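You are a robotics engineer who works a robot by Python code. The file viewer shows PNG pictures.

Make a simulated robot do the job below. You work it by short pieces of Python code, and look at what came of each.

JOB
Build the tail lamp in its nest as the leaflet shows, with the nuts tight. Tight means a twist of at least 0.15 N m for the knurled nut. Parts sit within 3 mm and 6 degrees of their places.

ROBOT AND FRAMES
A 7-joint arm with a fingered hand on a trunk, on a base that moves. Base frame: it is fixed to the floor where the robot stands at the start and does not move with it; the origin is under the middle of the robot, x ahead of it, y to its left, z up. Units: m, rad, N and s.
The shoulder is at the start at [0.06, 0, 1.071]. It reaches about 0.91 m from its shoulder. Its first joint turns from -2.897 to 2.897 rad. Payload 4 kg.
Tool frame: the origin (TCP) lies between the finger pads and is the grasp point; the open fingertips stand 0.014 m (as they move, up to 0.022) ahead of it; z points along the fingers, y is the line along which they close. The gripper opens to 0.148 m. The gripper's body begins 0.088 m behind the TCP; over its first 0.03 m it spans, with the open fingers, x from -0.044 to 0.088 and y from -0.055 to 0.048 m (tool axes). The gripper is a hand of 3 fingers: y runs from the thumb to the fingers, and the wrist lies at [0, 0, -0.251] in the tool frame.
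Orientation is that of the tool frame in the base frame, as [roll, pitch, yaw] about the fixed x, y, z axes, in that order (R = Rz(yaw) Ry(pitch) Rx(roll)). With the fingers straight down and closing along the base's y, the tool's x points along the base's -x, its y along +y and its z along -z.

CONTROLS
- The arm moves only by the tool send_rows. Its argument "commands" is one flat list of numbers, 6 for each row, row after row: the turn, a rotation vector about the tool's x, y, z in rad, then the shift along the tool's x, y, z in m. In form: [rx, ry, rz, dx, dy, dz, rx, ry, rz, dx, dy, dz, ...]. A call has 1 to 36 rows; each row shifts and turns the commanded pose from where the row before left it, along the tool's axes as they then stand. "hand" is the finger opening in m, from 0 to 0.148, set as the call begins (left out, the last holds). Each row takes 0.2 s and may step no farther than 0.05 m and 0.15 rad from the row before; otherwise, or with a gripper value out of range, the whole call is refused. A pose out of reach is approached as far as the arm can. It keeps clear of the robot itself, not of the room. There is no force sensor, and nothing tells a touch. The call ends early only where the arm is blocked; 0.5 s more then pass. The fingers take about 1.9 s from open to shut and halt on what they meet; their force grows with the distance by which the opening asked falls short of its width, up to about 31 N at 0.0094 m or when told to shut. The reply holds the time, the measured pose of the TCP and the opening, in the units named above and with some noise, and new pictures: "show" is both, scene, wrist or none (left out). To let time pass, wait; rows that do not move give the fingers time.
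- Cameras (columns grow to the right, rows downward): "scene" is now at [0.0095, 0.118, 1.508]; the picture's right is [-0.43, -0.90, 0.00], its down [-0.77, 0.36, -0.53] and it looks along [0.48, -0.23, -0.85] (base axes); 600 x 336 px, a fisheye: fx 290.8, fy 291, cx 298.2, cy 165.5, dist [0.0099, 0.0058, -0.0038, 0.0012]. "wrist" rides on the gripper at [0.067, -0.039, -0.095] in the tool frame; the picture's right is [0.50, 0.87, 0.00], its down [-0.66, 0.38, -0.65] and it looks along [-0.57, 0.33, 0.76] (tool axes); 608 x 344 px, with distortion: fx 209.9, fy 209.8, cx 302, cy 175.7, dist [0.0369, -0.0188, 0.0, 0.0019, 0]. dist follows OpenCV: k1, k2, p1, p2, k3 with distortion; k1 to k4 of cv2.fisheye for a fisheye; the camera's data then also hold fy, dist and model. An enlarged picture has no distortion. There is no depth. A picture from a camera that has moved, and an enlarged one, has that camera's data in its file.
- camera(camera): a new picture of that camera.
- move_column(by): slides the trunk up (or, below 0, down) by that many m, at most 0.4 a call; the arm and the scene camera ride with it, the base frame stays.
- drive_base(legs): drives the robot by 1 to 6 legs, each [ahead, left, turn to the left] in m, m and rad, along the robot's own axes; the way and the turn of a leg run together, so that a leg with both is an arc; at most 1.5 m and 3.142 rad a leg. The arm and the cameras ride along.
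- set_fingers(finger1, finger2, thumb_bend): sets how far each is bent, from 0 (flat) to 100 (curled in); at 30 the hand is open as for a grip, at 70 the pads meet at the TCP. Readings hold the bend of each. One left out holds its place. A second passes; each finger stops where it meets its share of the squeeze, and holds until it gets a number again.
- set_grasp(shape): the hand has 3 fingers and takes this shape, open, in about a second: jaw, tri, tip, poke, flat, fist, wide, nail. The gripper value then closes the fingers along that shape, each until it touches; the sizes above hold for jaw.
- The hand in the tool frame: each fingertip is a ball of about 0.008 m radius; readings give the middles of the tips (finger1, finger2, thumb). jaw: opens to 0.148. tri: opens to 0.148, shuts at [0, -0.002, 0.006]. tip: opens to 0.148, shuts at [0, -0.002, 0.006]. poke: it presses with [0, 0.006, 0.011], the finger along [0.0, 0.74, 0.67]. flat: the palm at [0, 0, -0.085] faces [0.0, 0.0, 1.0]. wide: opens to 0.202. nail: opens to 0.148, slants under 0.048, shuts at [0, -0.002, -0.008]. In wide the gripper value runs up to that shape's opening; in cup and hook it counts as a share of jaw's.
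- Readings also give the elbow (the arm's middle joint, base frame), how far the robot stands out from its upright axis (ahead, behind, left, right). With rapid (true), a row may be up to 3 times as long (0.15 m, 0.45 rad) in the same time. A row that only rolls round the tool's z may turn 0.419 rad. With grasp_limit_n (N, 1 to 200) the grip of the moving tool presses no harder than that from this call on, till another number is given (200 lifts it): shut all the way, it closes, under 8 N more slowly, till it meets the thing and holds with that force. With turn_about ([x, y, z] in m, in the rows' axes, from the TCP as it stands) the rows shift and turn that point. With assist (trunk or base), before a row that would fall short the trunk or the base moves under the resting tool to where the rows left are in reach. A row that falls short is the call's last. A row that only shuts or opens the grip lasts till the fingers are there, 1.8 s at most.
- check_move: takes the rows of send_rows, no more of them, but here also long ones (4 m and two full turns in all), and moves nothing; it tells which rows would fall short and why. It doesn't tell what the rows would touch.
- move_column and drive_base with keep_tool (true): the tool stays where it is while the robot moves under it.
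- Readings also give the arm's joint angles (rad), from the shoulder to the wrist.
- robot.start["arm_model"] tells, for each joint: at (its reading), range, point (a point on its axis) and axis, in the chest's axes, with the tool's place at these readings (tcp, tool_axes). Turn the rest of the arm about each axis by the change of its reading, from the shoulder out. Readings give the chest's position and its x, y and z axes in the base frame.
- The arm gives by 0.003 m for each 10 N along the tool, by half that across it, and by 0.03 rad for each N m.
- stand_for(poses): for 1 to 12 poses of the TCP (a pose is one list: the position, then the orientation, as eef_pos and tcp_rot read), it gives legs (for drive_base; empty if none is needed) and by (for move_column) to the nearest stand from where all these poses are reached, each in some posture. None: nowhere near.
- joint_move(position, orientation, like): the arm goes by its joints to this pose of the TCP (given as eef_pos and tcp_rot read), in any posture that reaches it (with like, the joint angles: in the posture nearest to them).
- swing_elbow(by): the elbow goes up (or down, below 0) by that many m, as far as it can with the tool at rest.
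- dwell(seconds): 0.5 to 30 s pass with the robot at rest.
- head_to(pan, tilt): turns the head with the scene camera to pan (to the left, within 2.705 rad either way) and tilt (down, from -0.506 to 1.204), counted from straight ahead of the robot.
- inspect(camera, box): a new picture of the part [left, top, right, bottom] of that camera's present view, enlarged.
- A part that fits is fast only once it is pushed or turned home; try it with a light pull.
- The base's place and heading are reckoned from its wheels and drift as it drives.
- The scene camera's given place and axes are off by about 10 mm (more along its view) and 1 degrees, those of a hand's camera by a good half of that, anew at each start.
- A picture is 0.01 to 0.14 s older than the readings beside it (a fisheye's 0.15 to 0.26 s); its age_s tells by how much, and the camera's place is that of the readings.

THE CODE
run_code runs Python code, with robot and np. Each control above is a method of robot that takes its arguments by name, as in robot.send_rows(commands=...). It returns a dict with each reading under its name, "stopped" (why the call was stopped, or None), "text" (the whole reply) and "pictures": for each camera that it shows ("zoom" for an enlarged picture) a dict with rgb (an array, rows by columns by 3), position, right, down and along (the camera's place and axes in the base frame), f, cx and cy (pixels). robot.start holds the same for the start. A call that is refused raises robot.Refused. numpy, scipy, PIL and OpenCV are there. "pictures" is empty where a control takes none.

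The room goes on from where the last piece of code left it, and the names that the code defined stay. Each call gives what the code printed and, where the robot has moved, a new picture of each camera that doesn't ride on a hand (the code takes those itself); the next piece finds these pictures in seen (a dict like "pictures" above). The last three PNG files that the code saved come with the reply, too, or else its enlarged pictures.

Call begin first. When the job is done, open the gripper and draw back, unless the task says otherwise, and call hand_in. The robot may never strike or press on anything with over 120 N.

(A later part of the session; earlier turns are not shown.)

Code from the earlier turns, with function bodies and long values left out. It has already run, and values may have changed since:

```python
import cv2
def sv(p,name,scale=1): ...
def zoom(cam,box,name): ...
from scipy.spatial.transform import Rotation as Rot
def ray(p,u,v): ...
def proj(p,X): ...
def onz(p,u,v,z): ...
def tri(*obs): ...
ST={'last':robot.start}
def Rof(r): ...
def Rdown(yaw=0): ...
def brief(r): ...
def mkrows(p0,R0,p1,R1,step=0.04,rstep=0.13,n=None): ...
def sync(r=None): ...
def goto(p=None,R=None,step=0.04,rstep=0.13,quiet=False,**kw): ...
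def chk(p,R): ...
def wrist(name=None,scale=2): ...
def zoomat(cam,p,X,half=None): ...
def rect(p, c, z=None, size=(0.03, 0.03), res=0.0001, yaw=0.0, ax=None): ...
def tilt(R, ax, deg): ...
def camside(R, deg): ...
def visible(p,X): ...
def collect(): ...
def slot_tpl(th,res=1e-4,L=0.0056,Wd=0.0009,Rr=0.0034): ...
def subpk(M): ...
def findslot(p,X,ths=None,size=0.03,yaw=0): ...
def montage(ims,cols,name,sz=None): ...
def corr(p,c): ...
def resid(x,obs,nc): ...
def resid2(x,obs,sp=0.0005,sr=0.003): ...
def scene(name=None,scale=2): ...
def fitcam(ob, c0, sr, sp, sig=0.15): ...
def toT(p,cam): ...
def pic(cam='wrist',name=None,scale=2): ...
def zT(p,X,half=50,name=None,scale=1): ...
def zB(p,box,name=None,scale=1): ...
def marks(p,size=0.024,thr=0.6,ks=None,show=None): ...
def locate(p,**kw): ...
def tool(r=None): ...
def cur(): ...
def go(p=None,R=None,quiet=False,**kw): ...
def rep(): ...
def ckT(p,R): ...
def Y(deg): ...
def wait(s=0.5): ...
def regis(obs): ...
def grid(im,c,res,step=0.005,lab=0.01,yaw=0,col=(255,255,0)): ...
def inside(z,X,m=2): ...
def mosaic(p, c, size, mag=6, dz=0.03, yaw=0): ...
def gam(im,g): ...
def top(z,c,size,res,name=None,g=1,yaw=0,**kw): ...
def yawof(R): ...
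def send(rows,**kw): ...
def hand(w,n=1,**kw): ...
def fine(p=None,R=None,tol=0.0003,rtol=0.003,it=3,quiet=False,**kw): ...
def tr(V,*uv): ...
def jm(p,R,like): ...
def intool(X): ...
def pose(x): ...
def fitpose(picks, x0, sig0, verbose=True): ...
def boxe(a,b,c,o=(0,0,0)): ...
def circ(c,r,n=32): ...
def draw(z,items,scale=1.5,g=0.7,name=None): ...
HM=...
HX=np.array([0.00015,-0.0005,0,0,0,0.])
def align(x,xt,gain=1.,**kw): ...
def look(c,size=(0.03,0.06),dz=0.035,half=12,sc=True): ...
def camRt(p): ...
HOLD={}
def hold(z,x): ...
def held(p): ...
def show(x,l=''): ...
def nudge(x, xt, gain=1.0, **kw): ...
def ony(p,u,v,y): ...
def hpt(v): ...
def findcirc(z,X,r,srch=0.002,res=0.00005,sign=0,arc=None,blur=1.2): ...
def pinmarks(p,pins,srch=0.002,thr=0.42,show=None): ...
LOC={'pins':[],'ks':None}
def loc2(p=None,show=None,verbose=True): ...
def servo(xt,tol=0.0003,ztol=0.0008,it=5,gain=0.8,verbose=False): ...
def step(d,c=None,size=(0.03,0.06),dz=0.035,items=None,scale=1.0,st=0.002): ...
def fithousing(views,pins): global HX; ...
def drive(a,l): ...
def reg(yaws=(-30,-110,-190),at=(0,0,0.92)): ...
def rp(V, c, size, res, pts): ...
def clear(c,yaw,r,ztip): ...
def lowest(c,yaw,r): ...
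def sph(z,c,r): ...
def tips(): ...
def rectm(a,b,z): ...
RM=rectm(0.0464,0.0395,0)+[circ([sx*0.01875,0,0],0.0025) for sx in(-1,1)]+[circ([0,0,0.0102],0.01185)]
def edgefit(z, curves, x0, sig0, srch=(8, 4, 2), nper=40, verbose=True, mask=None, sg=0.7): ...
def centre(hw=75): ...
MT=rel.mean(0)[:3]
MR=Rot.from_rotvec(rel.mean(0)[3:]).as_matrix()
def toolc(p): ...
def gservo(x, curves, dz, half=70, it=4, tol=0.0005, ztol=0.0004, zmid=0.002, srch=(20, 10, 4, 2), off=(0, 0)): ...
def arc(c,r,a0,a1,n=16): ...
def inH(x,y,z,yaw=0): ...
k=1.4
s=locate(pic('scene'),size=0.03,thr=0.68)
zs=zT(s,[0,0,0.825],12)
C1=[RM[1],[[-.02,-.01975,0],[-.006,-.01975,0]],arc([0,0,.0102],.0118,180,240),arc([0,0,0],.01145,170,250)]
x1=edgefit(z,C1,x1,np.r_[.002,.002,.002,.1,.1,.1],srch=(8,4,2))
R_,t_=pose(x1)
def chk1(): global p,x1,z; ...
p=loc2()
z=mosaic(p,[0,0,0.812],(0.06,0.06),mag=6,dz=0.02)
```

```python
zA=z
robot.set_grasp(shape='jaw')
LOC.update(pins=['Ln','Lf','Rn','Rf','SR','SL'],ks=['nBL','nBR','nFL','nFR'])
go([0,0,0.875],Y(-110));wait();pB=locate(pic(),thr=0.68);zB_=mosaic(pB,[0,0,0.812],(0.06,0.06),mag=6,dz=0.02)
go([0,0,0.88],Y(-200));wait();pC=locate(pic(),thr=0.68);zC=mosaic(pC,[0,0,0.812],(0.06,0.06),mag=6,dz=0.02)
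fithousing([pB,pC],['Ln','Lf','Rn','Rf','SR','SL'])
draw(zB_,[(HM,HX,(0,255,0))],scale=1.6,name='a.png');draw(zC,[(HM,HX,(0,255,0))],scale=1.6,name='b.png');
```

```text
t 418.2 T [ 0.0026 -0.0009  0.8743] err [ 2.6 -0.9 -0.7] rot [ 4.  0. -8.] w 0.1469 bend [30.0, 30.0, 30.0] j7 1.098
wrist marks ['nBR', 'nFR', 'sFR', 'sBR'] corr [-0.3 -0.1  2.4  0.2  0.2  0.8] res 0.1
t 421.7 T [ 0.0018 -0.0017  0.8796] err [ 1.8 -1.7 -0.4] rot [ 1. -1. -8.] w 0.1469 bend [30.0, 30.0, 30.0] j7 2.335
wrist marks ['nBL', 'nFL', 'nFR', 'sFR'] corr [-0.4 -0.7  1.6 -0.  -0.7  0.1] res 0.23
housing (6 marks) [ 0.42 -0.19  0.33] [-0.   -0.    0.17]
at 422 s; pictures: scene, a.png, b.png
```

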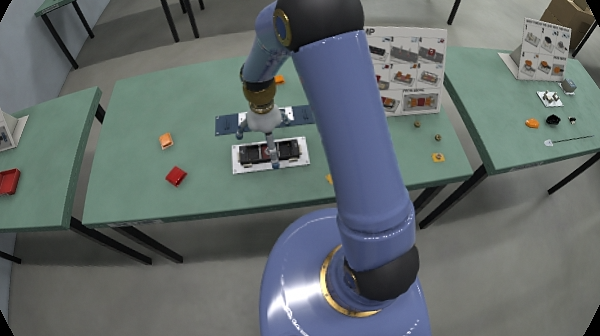

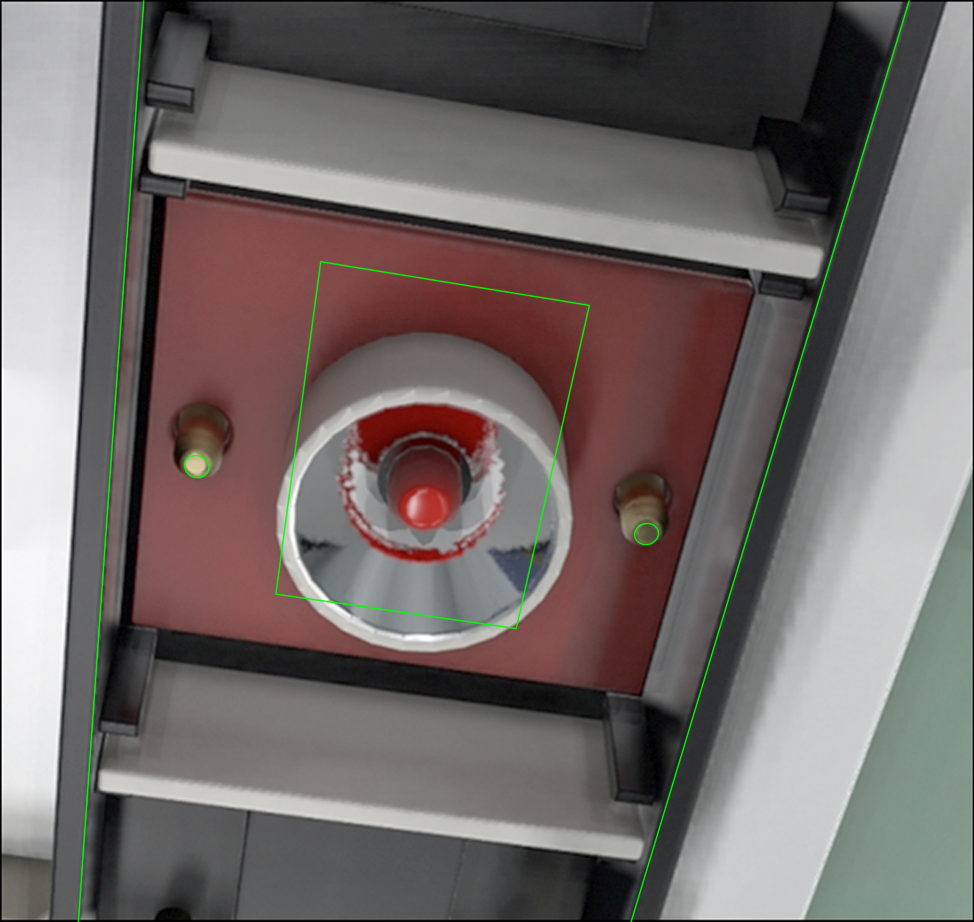

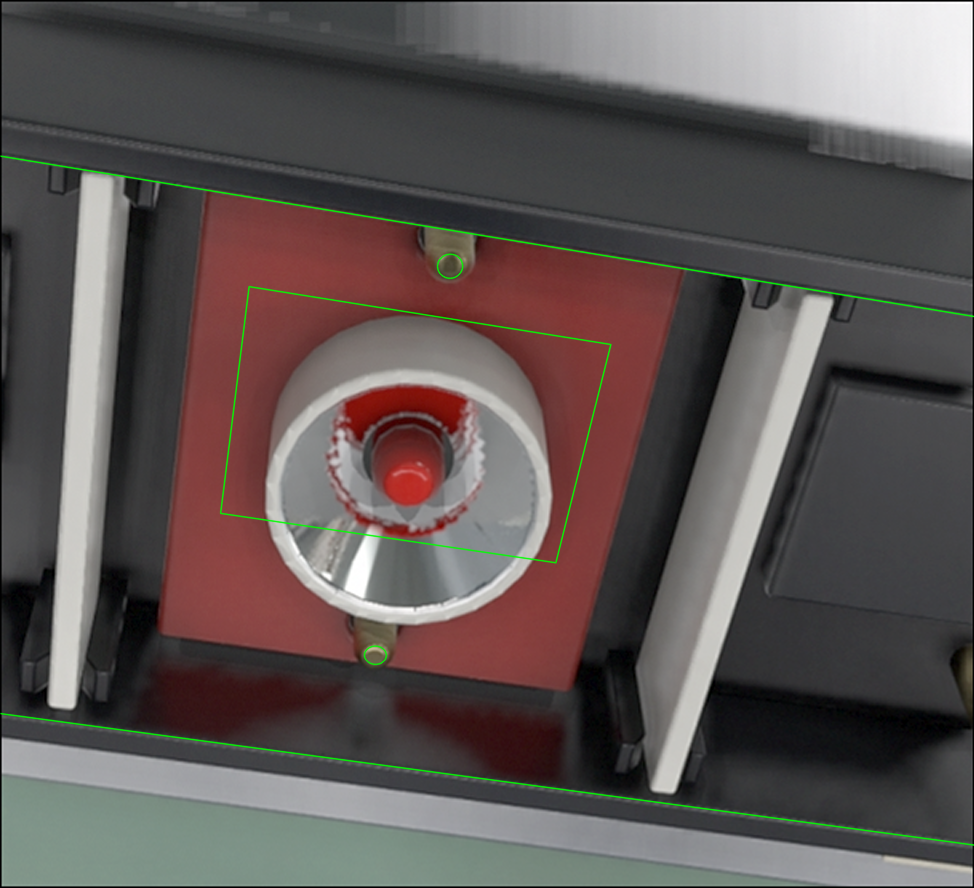

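```python
HX[2]=0
x=edgefit([zB_,zC],[[RM[3],[[-.018,-.01975,0],[.018,-.01975,0]],[[.0232,-.015,0],[.0232,.018,0]]],[RM[3],[[-.0232,-.018,0],[-.0232,-.004,0]],[[-.02,.01975,0],[.01,.01975,0]],[[-.02,-.01975,0],[.01,-.01975,0]]]],inH(0,0,0.8154),np.r_[.002,.002,.003,.1,.1,.1])
draw(zB_,[(RM,x,(0,255,0))],scale=1.2,name='a.png')
go([-0.05,-0.1,0.89],Y(-110));go([-0.1,-0.177,0.875],Y(-30));wait();p=pic('wrist','w.png');print(ST['last']['joint angles'])
z=mosaic(p,[-0.1,-0.177,0.80],(0.08,0.08),mag=6,dz=0.015);top(z,[-0.1,-0.177,0.8018],(0.08,0.08),0.0001,'b.png');
```

```text
edge fit [  0.59   0.17 816.7 ] [0.98 0.76 0.14] n 413 med 0.55 in 0.81
t 425.2 T [-0.0497 -0.1015  0.8878] err [ 0.3 -1.5 -2.2] rot [ 0.  4. -3.] w 0.1469 bend [30.0, 30.0, 30.0] j7 0.906
t 427.9 T [-0.1001 -0.1784  0.8746] err [-0.1 -1.4 -0.4] rot [ 4. -2. -4.] w 0.1469 bend [30.0, 30.0, 30.0] j7 -0.304
[0.766, 0.569, 0.757, 2.384, -0.895, 0.489, -0.302]
at 428 s; pictures: scene, a.png, w.png, b.png
```

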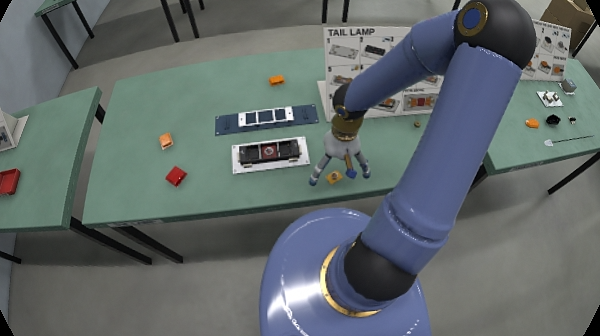

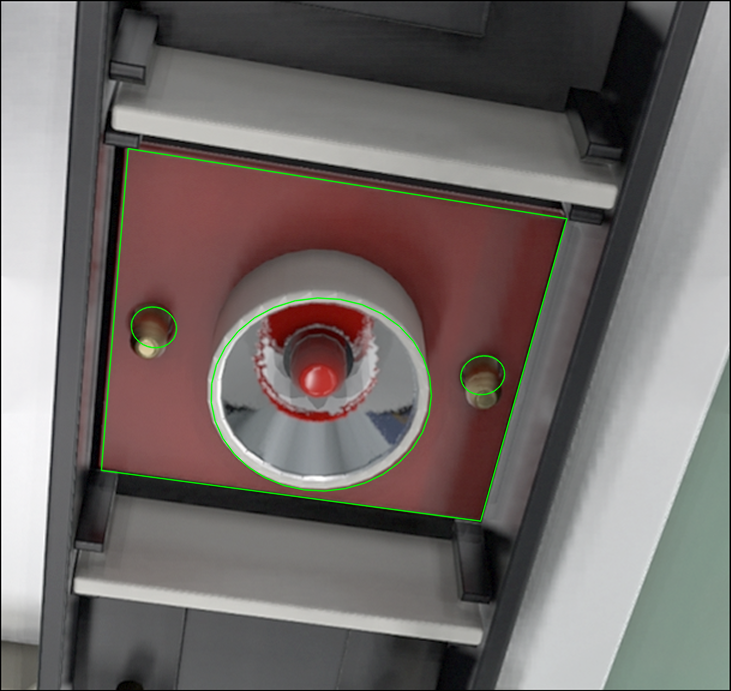

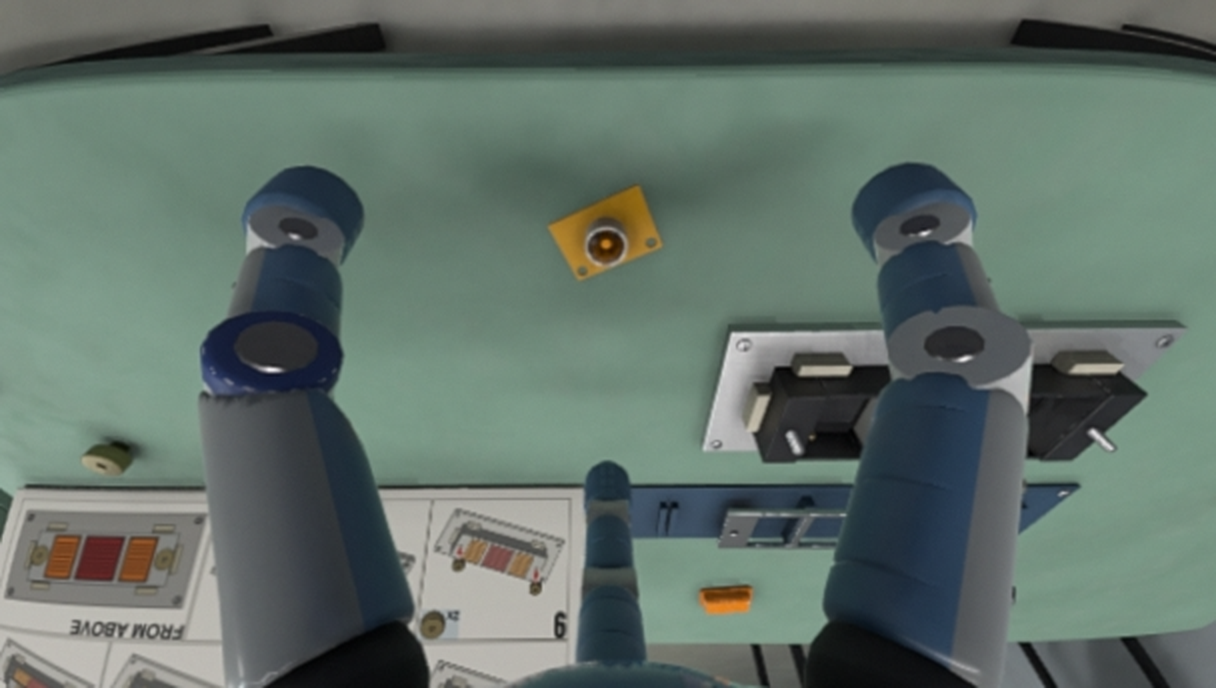

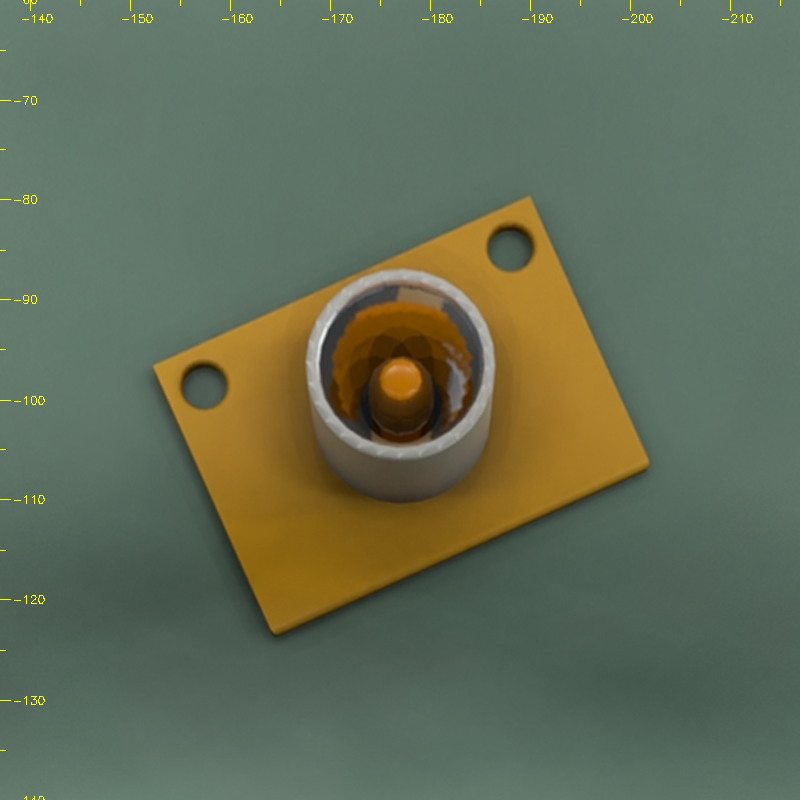

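```python
ims=[]
go([-0.1013,-0.1772,0.86],Y(-66))
for shp in ['tip','tri','jaw']:
    robot.set_grasp(shape=shp);hand(0.02);r=wait();print(shp,r['bend'],r['fingertips']);ims.append(centre(110)['rgb'])
montage(ims,2,'a.png')
```

```text
t 429.7 T [-0.0994 -0.1784  0.8591] err [ 1.9 -1.2 -0.9] rot [ 3. -2. -6.] w 0.1469 bend [30.0, 30.0, 30.0] j7 0.237
tip [65.0, 65.0, 64.0] [[0.0155, 0.0091, 0.0056], [-0.0163, 0.009, 0.0057], [0.0006, -0.0179, 0.0057]]
tri [65.0, 65.0, 65.0] [[0.0152, 0.0094, 0.0066], [-0.0171, 0.0089, 0.0063], [0.0005, -0.0174, 0.0056]]
jaw [65.0, 65.0, 64.0] [[0.0165, 0.0096, 0.0061], [-0.0153, 0.0089, 0.0064], [0.0007, -0.0182, 0.0061]]
at 443 s; pictures: scene, a.png
```

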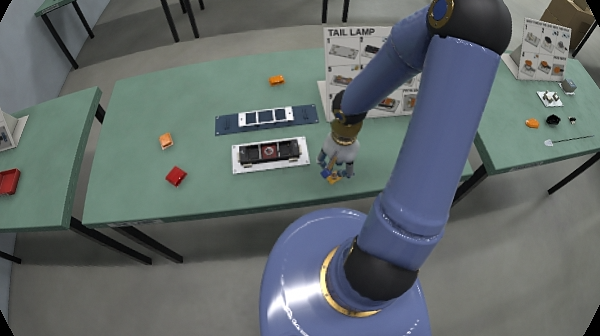

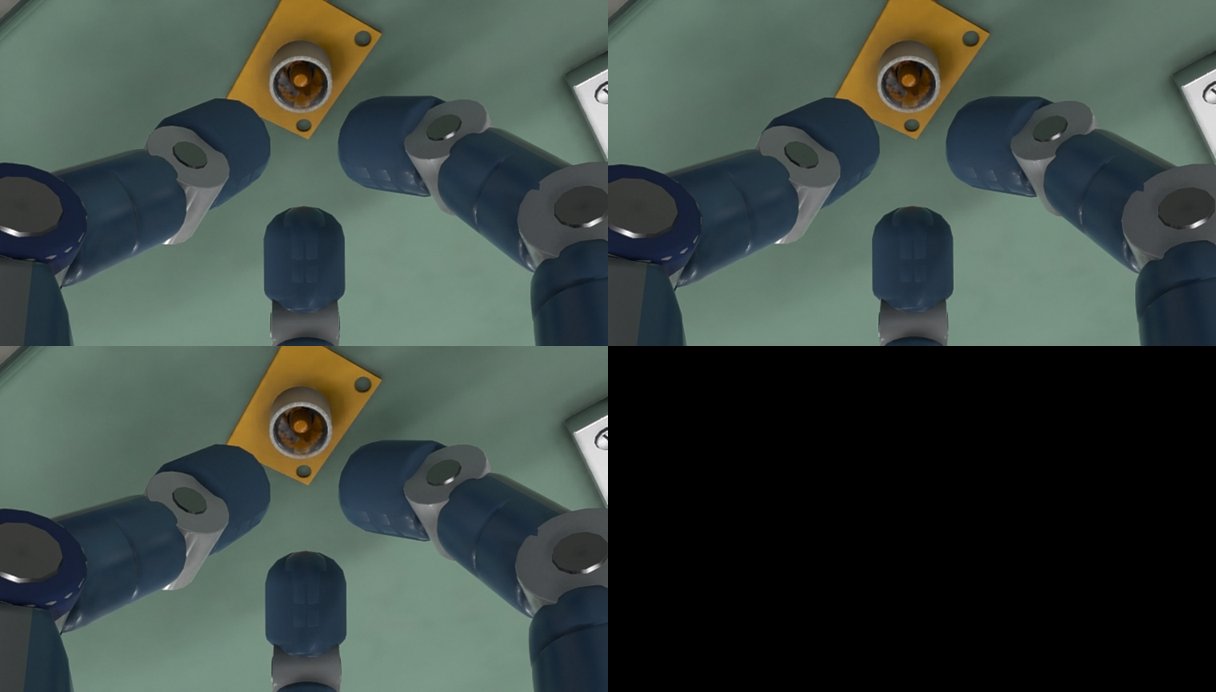

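```python
YM=rectm(0.0414,0.0295,0)+[circ([sx*0.01685,0.0107,0],0.0025) for sx in(-1,1)]+[circ([0,0,0.0102],0.0089)]
YC=[YM[1],YM[3],[[-.020,.01475,0],[-.008,.01475,0]],[[-.0207,-.014,-.0012],[-.0207,.014,-.0012]],[[-.02,-.01475,0],[0.0,-.01475,0]]]
xy=np.r_[-0.1013,-0.1772,0.8018,0,0,np.radians(-66)]
hand(0.03)
xy,z=gservo(xy,YC,0.040,it=1)
xy,z=gservo(xy,YC,0.0232,it=5,tol=0.0007)
i0=draw(z,[(YM,xy,(0,255,0))],scale=1);hold(z,xy)
hand(0.012);wait();hand(0.0,grasp_limit_n=5);wait(1);rep();print(ST['last']['fingertips']);a=centre(70)
go(cur()[0]+[0,0,0.006],step=0.002);wait();print(ST['last']['fingertips']);b=centre(70)
wait(10);print(ST['last']['fingertips']);c=centre(70)
montage([i0,a['rgb'],b['rgb'],c['rgb']],2,'a.png')
```

```text
to go [  0.01  -0.42 -18.95] yaw -65.8
  to go [-0.55  1.06  0.43] yaw -65.7
  to go [ -0.55   1.05 -16.38] yaw -65.7
  to go [ 0.11 -1.12  0.47] yaw -65.5
  to go [ 0.21 -0.13  0.64] yaw -65.3
  to go [ 0.12 -0.18 -0.05] yaw -65.4
t 453.1 T [-0.1008 -0.1787  0.824 ] err [ 0.8 -1.2 -1.5] rot [ 1. -3. -2.] w 0.0066 bend [69.0, 70.0, 67.0] j7 0.354
[[0.0077, 0.0053, 0.0067], [-0.0073, 0.005, 0.0044], [0.0002, -0.0106, 0.0049]]
t 454.0 T [-0.1013 -0.1781  0.832 ] err [ 0.3 -0.6  0.5] rot [ 1. -3. -2.] w 0.0063 bend [69.0, 70.0, 67.0] j7 0.33
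[[0.0077, 0.0053, 0.0067], [-0.0084, 0.0034, 0.0055], [0.0002, -0.0106, 0.0049]]
[[0.0077, 0.0053, 0.0067], [-0.0084, 0.0034, 0.0055], [0.0002, -0.0106, 0.0049]]
at 465 s; pictures: scene, a.png
```

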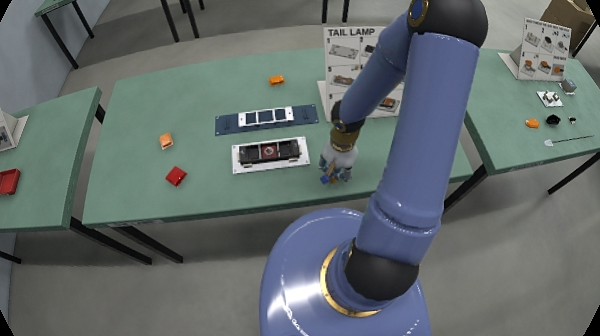

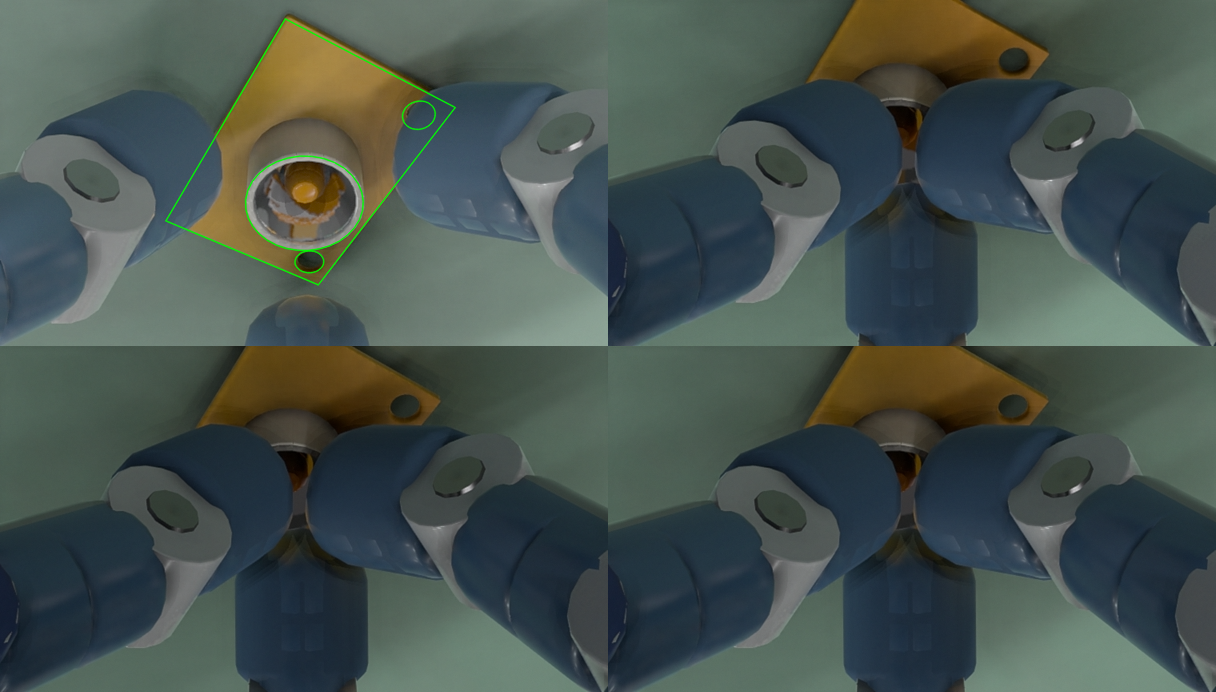

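```python
YH=[YM[1],[[-.020,.01475,0],[-.015,.01475,0]],[[-.0207,-.014,-.0012],[-.0207,.014,-.0012]],[[-.02,-.01475,0],[-.004,-.01475,0]],arc([0,0,.0102],.0089,190,230),arc([0,0,0],.0089,175,245)]
def refit(curves,model,p=None,sig=np.r_[.001,.001,.001,.02,.02,.03],name='a.png',srch=(12,6,3,2),extra=[]):
    p=p or pic();x0=held(p);z=mosaic(p,x0[:3],(0.05,0.05),mag=6,dz=0.012)
    x=edgefit(z,curves,x0,sig,srch=srch);hold(z,x);pc,Rc=toolc(p)
    print('in tool',(Rc.T@(x[:3]-pc)*1000).round(2),np.degrees(Rot.from_matrix(np.diag([-1,1,-1])@Rc.T@pose(x)[0]).as_rotvec()).round(2))
    return x,draw(z,extra+[(model,x,(0,255,0)),(curves,x,(255,0,0))],scale=1.3,name=name)
x,i1=refit(YH,YM)
go(cur()[0]+[0,0,0.004],Y(0),rstep=0.08);wait(3)
x,i2=refit(YH,YM);montage([i1,i2],2,'a.png')
```

```text
edge fit [-103.4  -175.48  810.78] [  3.66   3.42 -66.96] n 75 med 0.23 in 0.97
in tool [ 1.45 -2.55 21.05] [ 0.97  4.47 -0.97]
t 468.0 T [-0.0999 -0.1789  0.8357] err [ 1.7 -1.4  0.2] rot [1. 1. 1.] w 0.0062 bend [70.0, 70.0, 67.0] j7 -0.606
edge fit [-101.79 -181.87  816.5 ] [ 2.95  5.35 -0.23] n 98 med 0.24 in 0.97
in tool [ 2.26 -3.44 19.41] [ 2.92  5.1  -0.39]
at 471 s; pictures: scene, a.png
```

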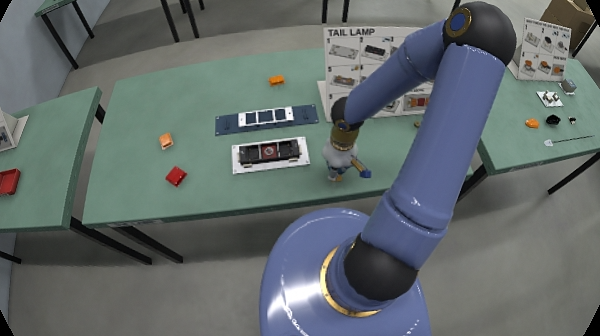

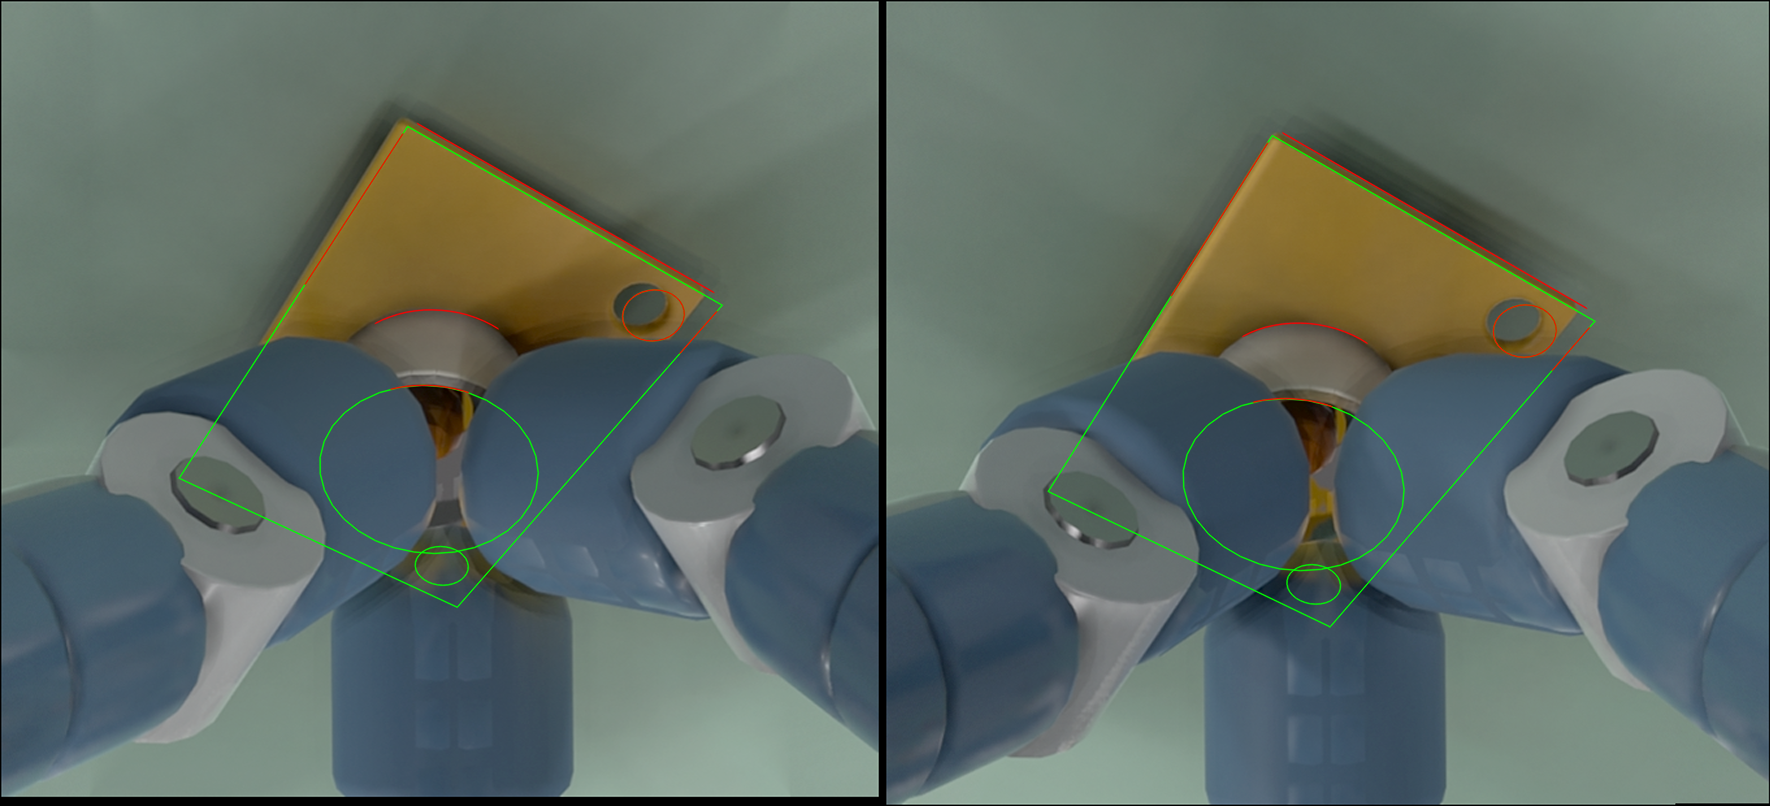

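```python
_ef=edgefit
def chroma(z):
    a=cv2.GaussianBlur(z['rgb'].astype(np.float32),(0,0),0.6)+6;n=a/a.sum(2,keepdims=True)
    return dict(z,rgb=(np.clip(n*30,0,30)**2).astype(np.float32))
def refit(curves,model,p=None,sig=np.r_[.001,.001,.0005,.02,.02,.03],name='a.png',srch=(16,8,4,2),extra=[],size=0.05,ch=True):
    p=p or pic();x0=held(p);z=mosaic(p,x0[:3],(size,size),mag=6,dz=0.012)
    x=edgefit(chroma(z) if ch else z,curves,x0,sig,srch=srch);hold(z,x);pc,Rc=toolc(p)
    print('in tool',(Rc.T@(x[:3]-pc)*1000).round(2),np.degrees(Rot.from_matrix(np.diag([-1,1,-1])@Rc.T@pose(x)[0]).as_rotvec()).round(2))
    return x,draw(z,extra+[(model,x,(0,255,0)),(curves,x,(255,0,0))],scale=1.5,name=name)
def sethold(t,yaw=0):
    Rt=np.diag([-1.,1,-1])@Rot.from_euler('z',yaw,degrees=True).as_matrix();HOLD['R']=MR.T@Rt;HOLD['t']=MR.T@(np.array(t)-MT)
sethold([0.0008,-0.0015,0.0235],0)
YH=[arc([-.01685,.0107,0],.0025,120,300),arc([-.01685,.0107,-.0014],.0025,-40,100),[[-.020,.01475,0],[-.015,.01475,0]],[[-.0207,-.014,-.0013],[-.0207,.014,-.0013]],[[-.02,-.01475,-.001],[0.0,-.01475,-.001]],arc([0,0,0],.0089,165,255)]
x,i1=refit(YH,YM)
```

```text
edge fit [ -99.35 -181.04  812.64] [ 0.45  0.58 -1.17] n 113 med 0.03 in 0.96
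in tool [-0.2  -2.62 23.25] [ 0.42  0.33 -1.34]
at 471 s; pictures: a.png
```

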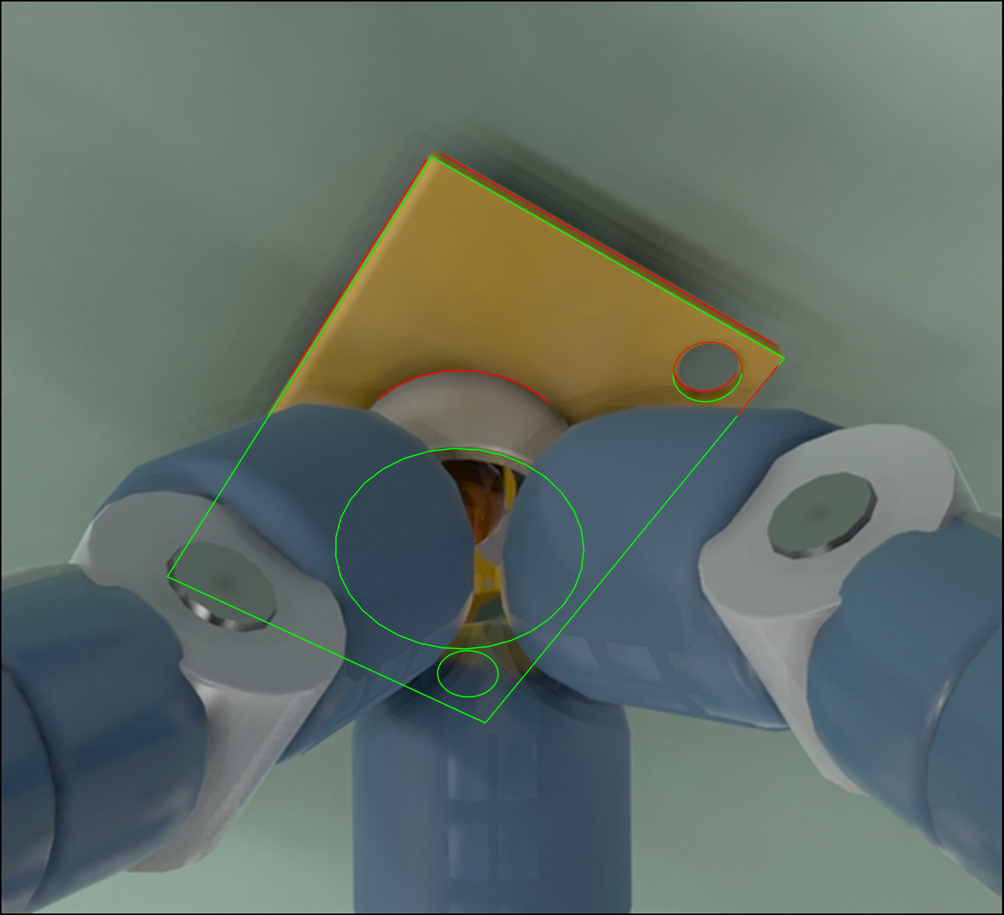

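```python
go([-0.095,0.05,0.838],Y(1.4),step=0.015,rstep=0.05);go([-0.09,0.05,0.866],step=0.008);go([0,0.050,0.866],step=0.012);wait();print(ST['last']['joint angles'])
LOC.update(pins=['Ln','Lf','Rn','Rf','Mn','Mf','SR','SL'],ks=['nBL','nBR','nFL','nFR'])
p=loc2(show='c.png');x,i1=refit(YH,YM,p,extra=[(HM,HX,(0,255,255))],size=0.07,srch=(4,2))
s=locate(pic('scene'),size=0.03,thr=0.68);zs=zT(s,[0,0.048,0.835],12);draw(zs,[(HM,HX,(0,255,255)),(YM,x,(255,0,0))],name='b.png');
```

```text
t 474.6 T [-0.0926  0.0488  0.8406] err [ 2.4 -1.2  2.6] rot [-1.  4. -1.] w 0.0062 bend [70.0, 70.0, 67.0] j7 -0.138
t 475.7 T [-0.0887  0.0491  0.8666] err [ 1.3 -0.9  0.6] rot [ 1. -2.  2.] w 0.0062 bend [70.0, 70.0, 67.0] j7 -0.209
t 477.7 T [-0.0004  0.0488  0.8683] err [-0.4 -1.2  2.3] rot [-0. -4.  1.] w 0.0062 bend [70.0, 70.0, 67.0] j7 -0.433
[0.176, 0.911, 0.853, 1.845, -0.929, 0.841, -0.433]
  marks ['nBL', 'nBR', 'nFL', 'Ln', 'Lf', 'Rn', 'Rf', 'Mn', 'Mf', 'SR'] corr [-0.   0.1 -0.3 -0.1  0.4 -0.8] res [0.22 0.39 0.21 0.19 1.14 0.13 0.49 0.08 0.32 0.17]
edge fit [  0.34  46.25 845.12] [1.14 1.87 0.72] n 113 med 0.3 in 0.98
in tool [-0.06 -2.65 23.16] [ 1.27  2.12 -0.79]
scene marks ['nBL', 'nBR', 'nFL', 'nFR', 'sFL', 'sBL', 'sFR', 'sBR'] corr [ 0.   0.6  1.6 -1.7 -0.6 -0.2] res 0.21
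at 478 s; pictures: scene, c.png, a.png, b.png
```

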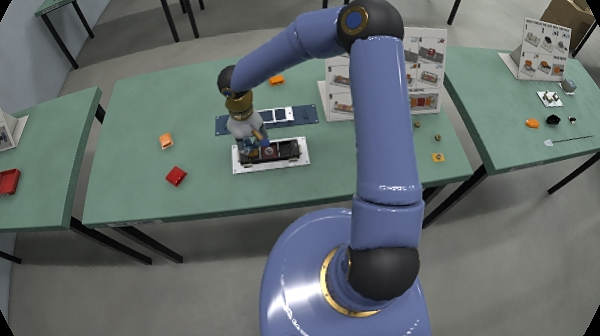

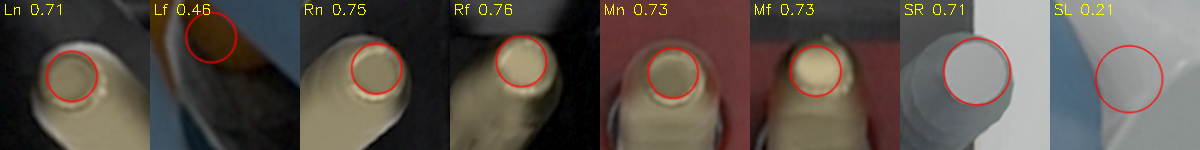

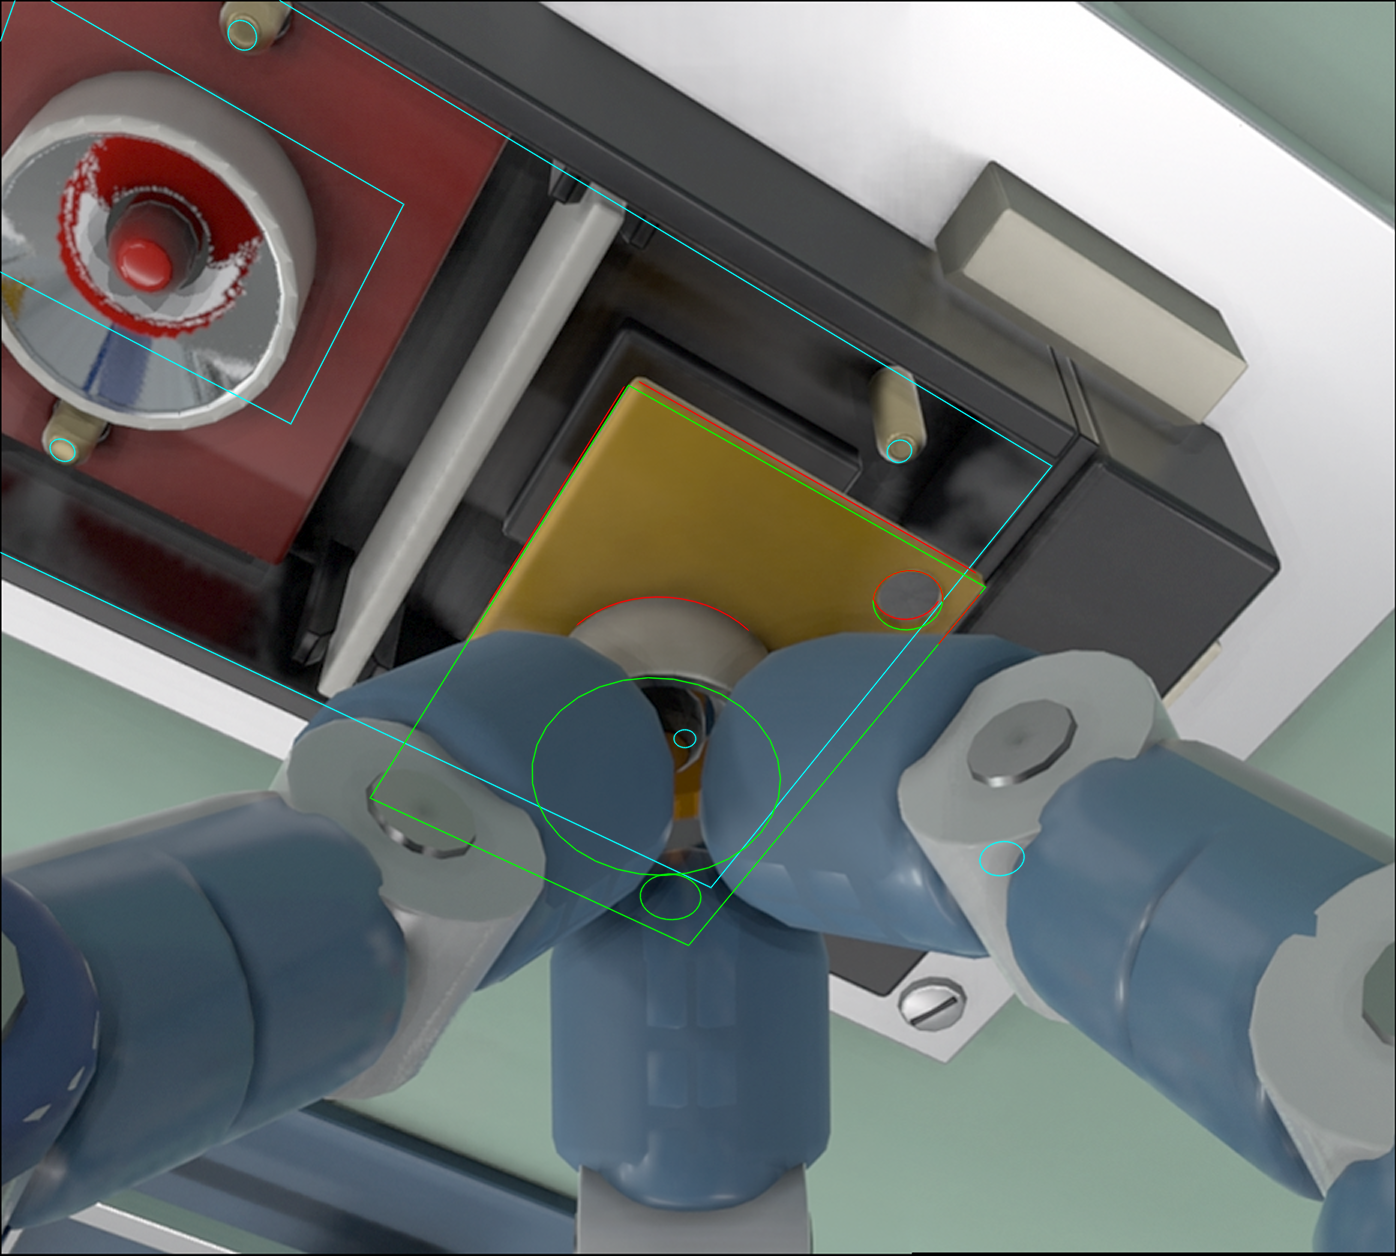

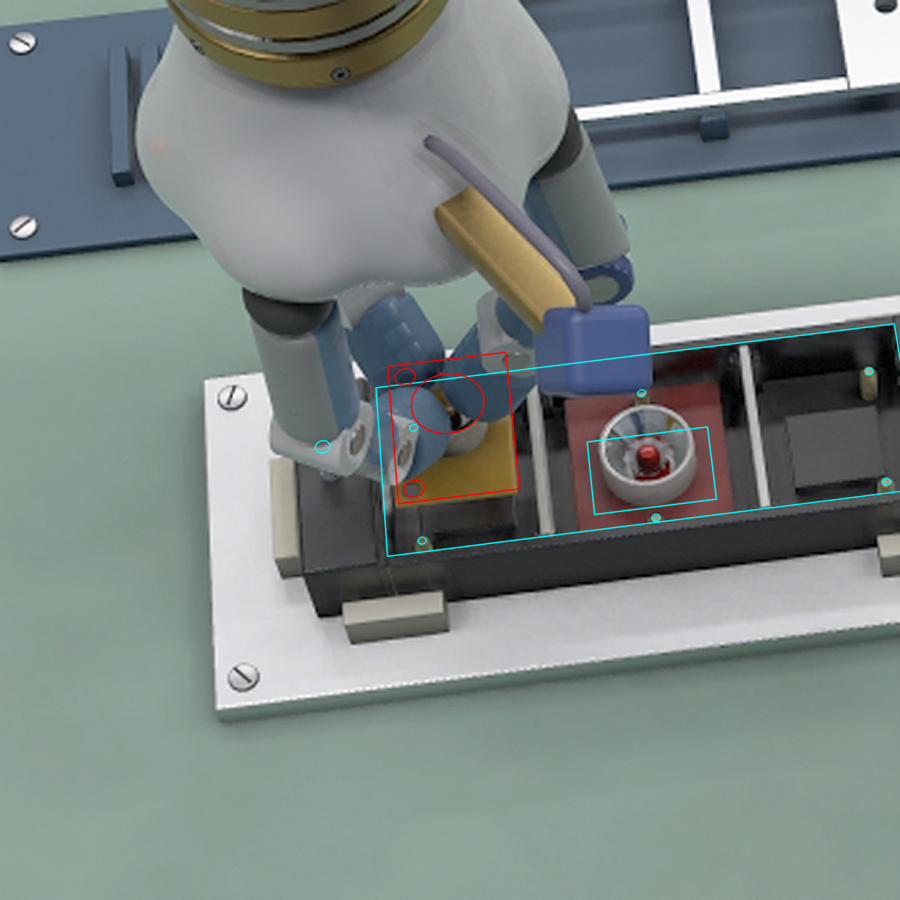

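```python
def sethold3(t,rv):
    Rt=np.diag([-1.,1,-1])@Rot.from_rotvec(np.radians(rv)).as_matrix();HOLD['R']=MR.T@Rt;HOLD['t']=MR.T@(np.array(t)-MT)
sethold3([-0.0002,-0.00262,0.02325],[0.42,0.33,-1.34])
pinmarks.__defaults__=(0.002,0.55,None)
LOC.update(pins=['Rn','Rf','Mn','Mf','SR'],ks=['nBL','nBR','nFL'])
def servo2(xt,tol=0.0004,ztol=0.001,it=6,gain=0.6,rtol=1.0):
    for i in range(it+1):
        p=loc2(verbose=False);x=held(p);d=np.array(xt[:3])-x[:3]
        rv=Rot.from_matrix(pose(np.array(xt,float))[0]@pose(x)[0].T).as_rotvec();print('  to go',(d*1000).round(2),np.degrees(rv).round(2))
        ang=np.degrees(np.linalg.norm(rv))
        if (np.hypot(*d[:2])<tol and abs(d[2])<ztol and ang<rtol) or i==it: break
        if ang>=rtol: nudge(x,xt,1.0,step=0.003)
        else: go(cur()[0]+d*np.where(abs(d)>0.002,0.95,gain),quiet=True,step=0.003);wait(0.6)
    return p,x
p,x=servo2(inH(0,0.04805,0.834),tol=0.001,ztol=0.002,it=2)
xt=inH(0,0.04805,0.8252)
p,x=servo2(xt,it=7)
z=mosaic(p,[0,0.048,0.815],(0.06,0.06),mag=6,dz=0.02);draw(z,[(HM,HX,(0,255,0)),(YM,x,(255,0,0))],scale=1.5,name='a.png');
```

```text
to go [ -0.24   1.62 -11.07] [-0.37 -0.03  0.  ]
  to go [-1.67  1.91  0.74] [-0.46 -0.2  -0.01]
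  to go [-1.02  0.57  0.34] [-0.5  -0.29 -0.01]
  to go [-1.02  0.57 -8.45] [-0.49 -0.3  -0.02]
  to go [ 0.76 -0.7  -0.64] [-0.36 -0.27  0.05]
  to go [ 0.79  0.21 -0.42] [-0.41 -0.35  0.07]
  to go [-0.22  0.24 -0.14] [-0.39 -0.29  0.06]
at 485 s; pictures: scene, a.png
```

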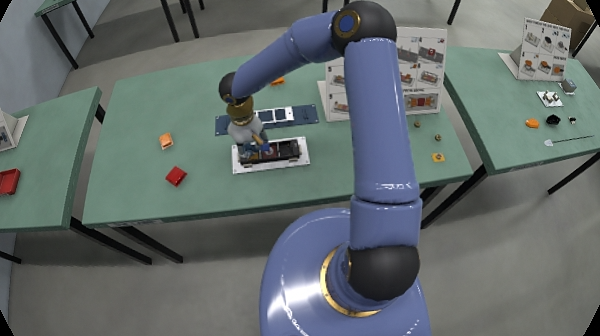

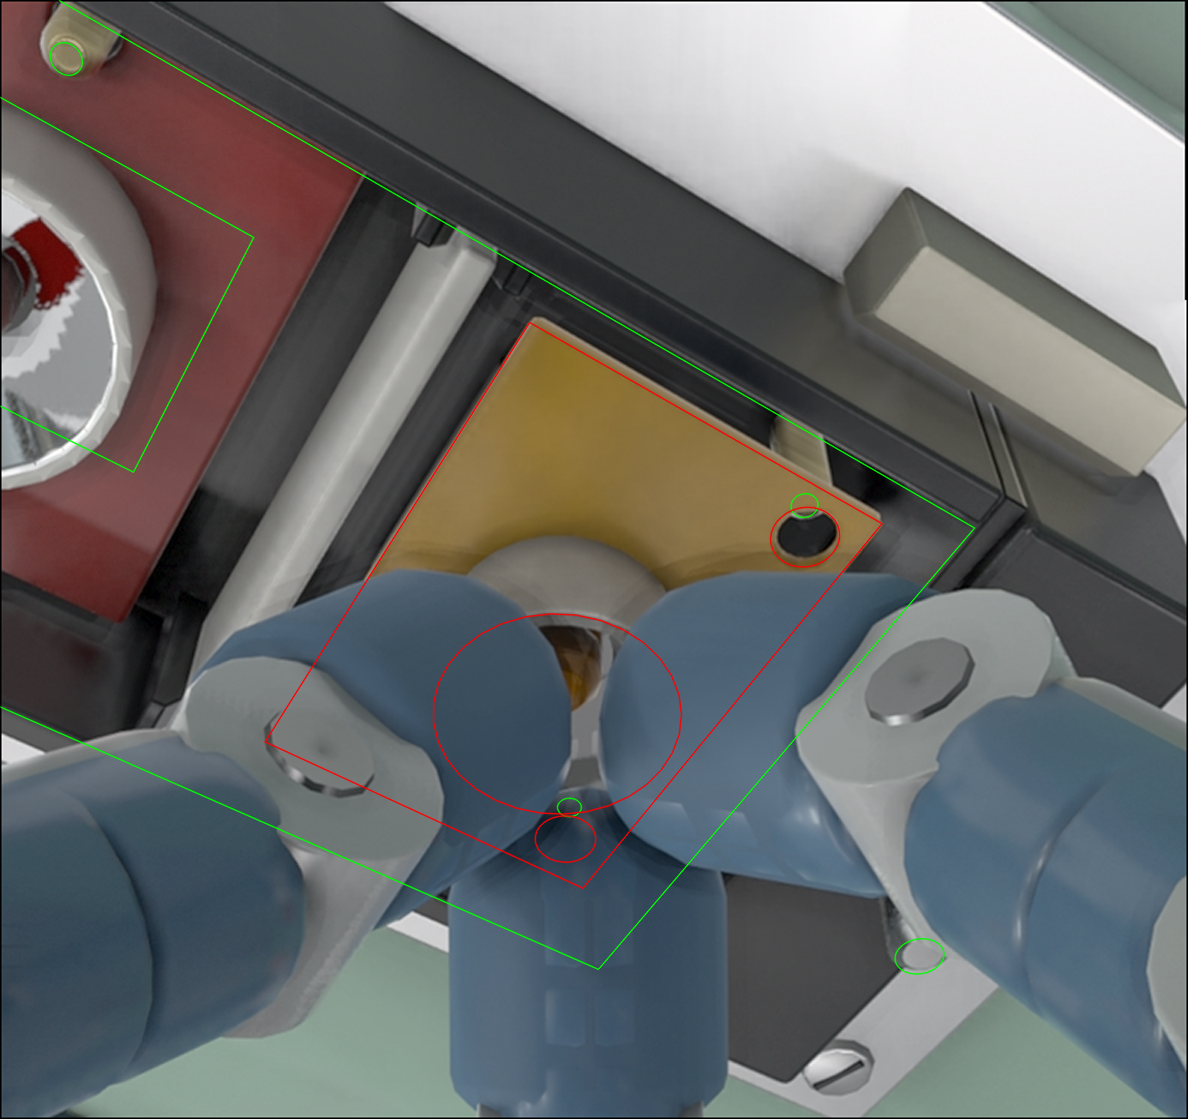

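```python
def down(dz,xt,model,c,st=0.001,size=(0.06,0.06),g=0.5,name='a.png'):
    global p,x,z
    go(cur()[0]+np.r_[(xt-x)[:2]*g,-dz],step=st,quiet=True);wait(0.6)
    p=loc2(verbose=False);x=held(p);print('  to go',((xt-x)[:3]*1000).round(2),ST['last']['fingertips'])
    z=mosaic(p,c,size,mag=6,dz=0.02);return draw(z,[(HM,HX,(0,255,0)),(model,x,(255,0,0))],scale=1.2,name=name)
xt=inH(0,0.04805,0.8156)
i1=down(0.004,xt,YM,[0,0.048,0.815])
```

```text
to go [-1.1   2.11 -6.72] [[0.007, 0.0039, 0.0069], [-0.0065, 0.0037, 0.0068], [0.0003, -0.0075, 0.0075]]
at 487 s; pictures: scene, a.png
```

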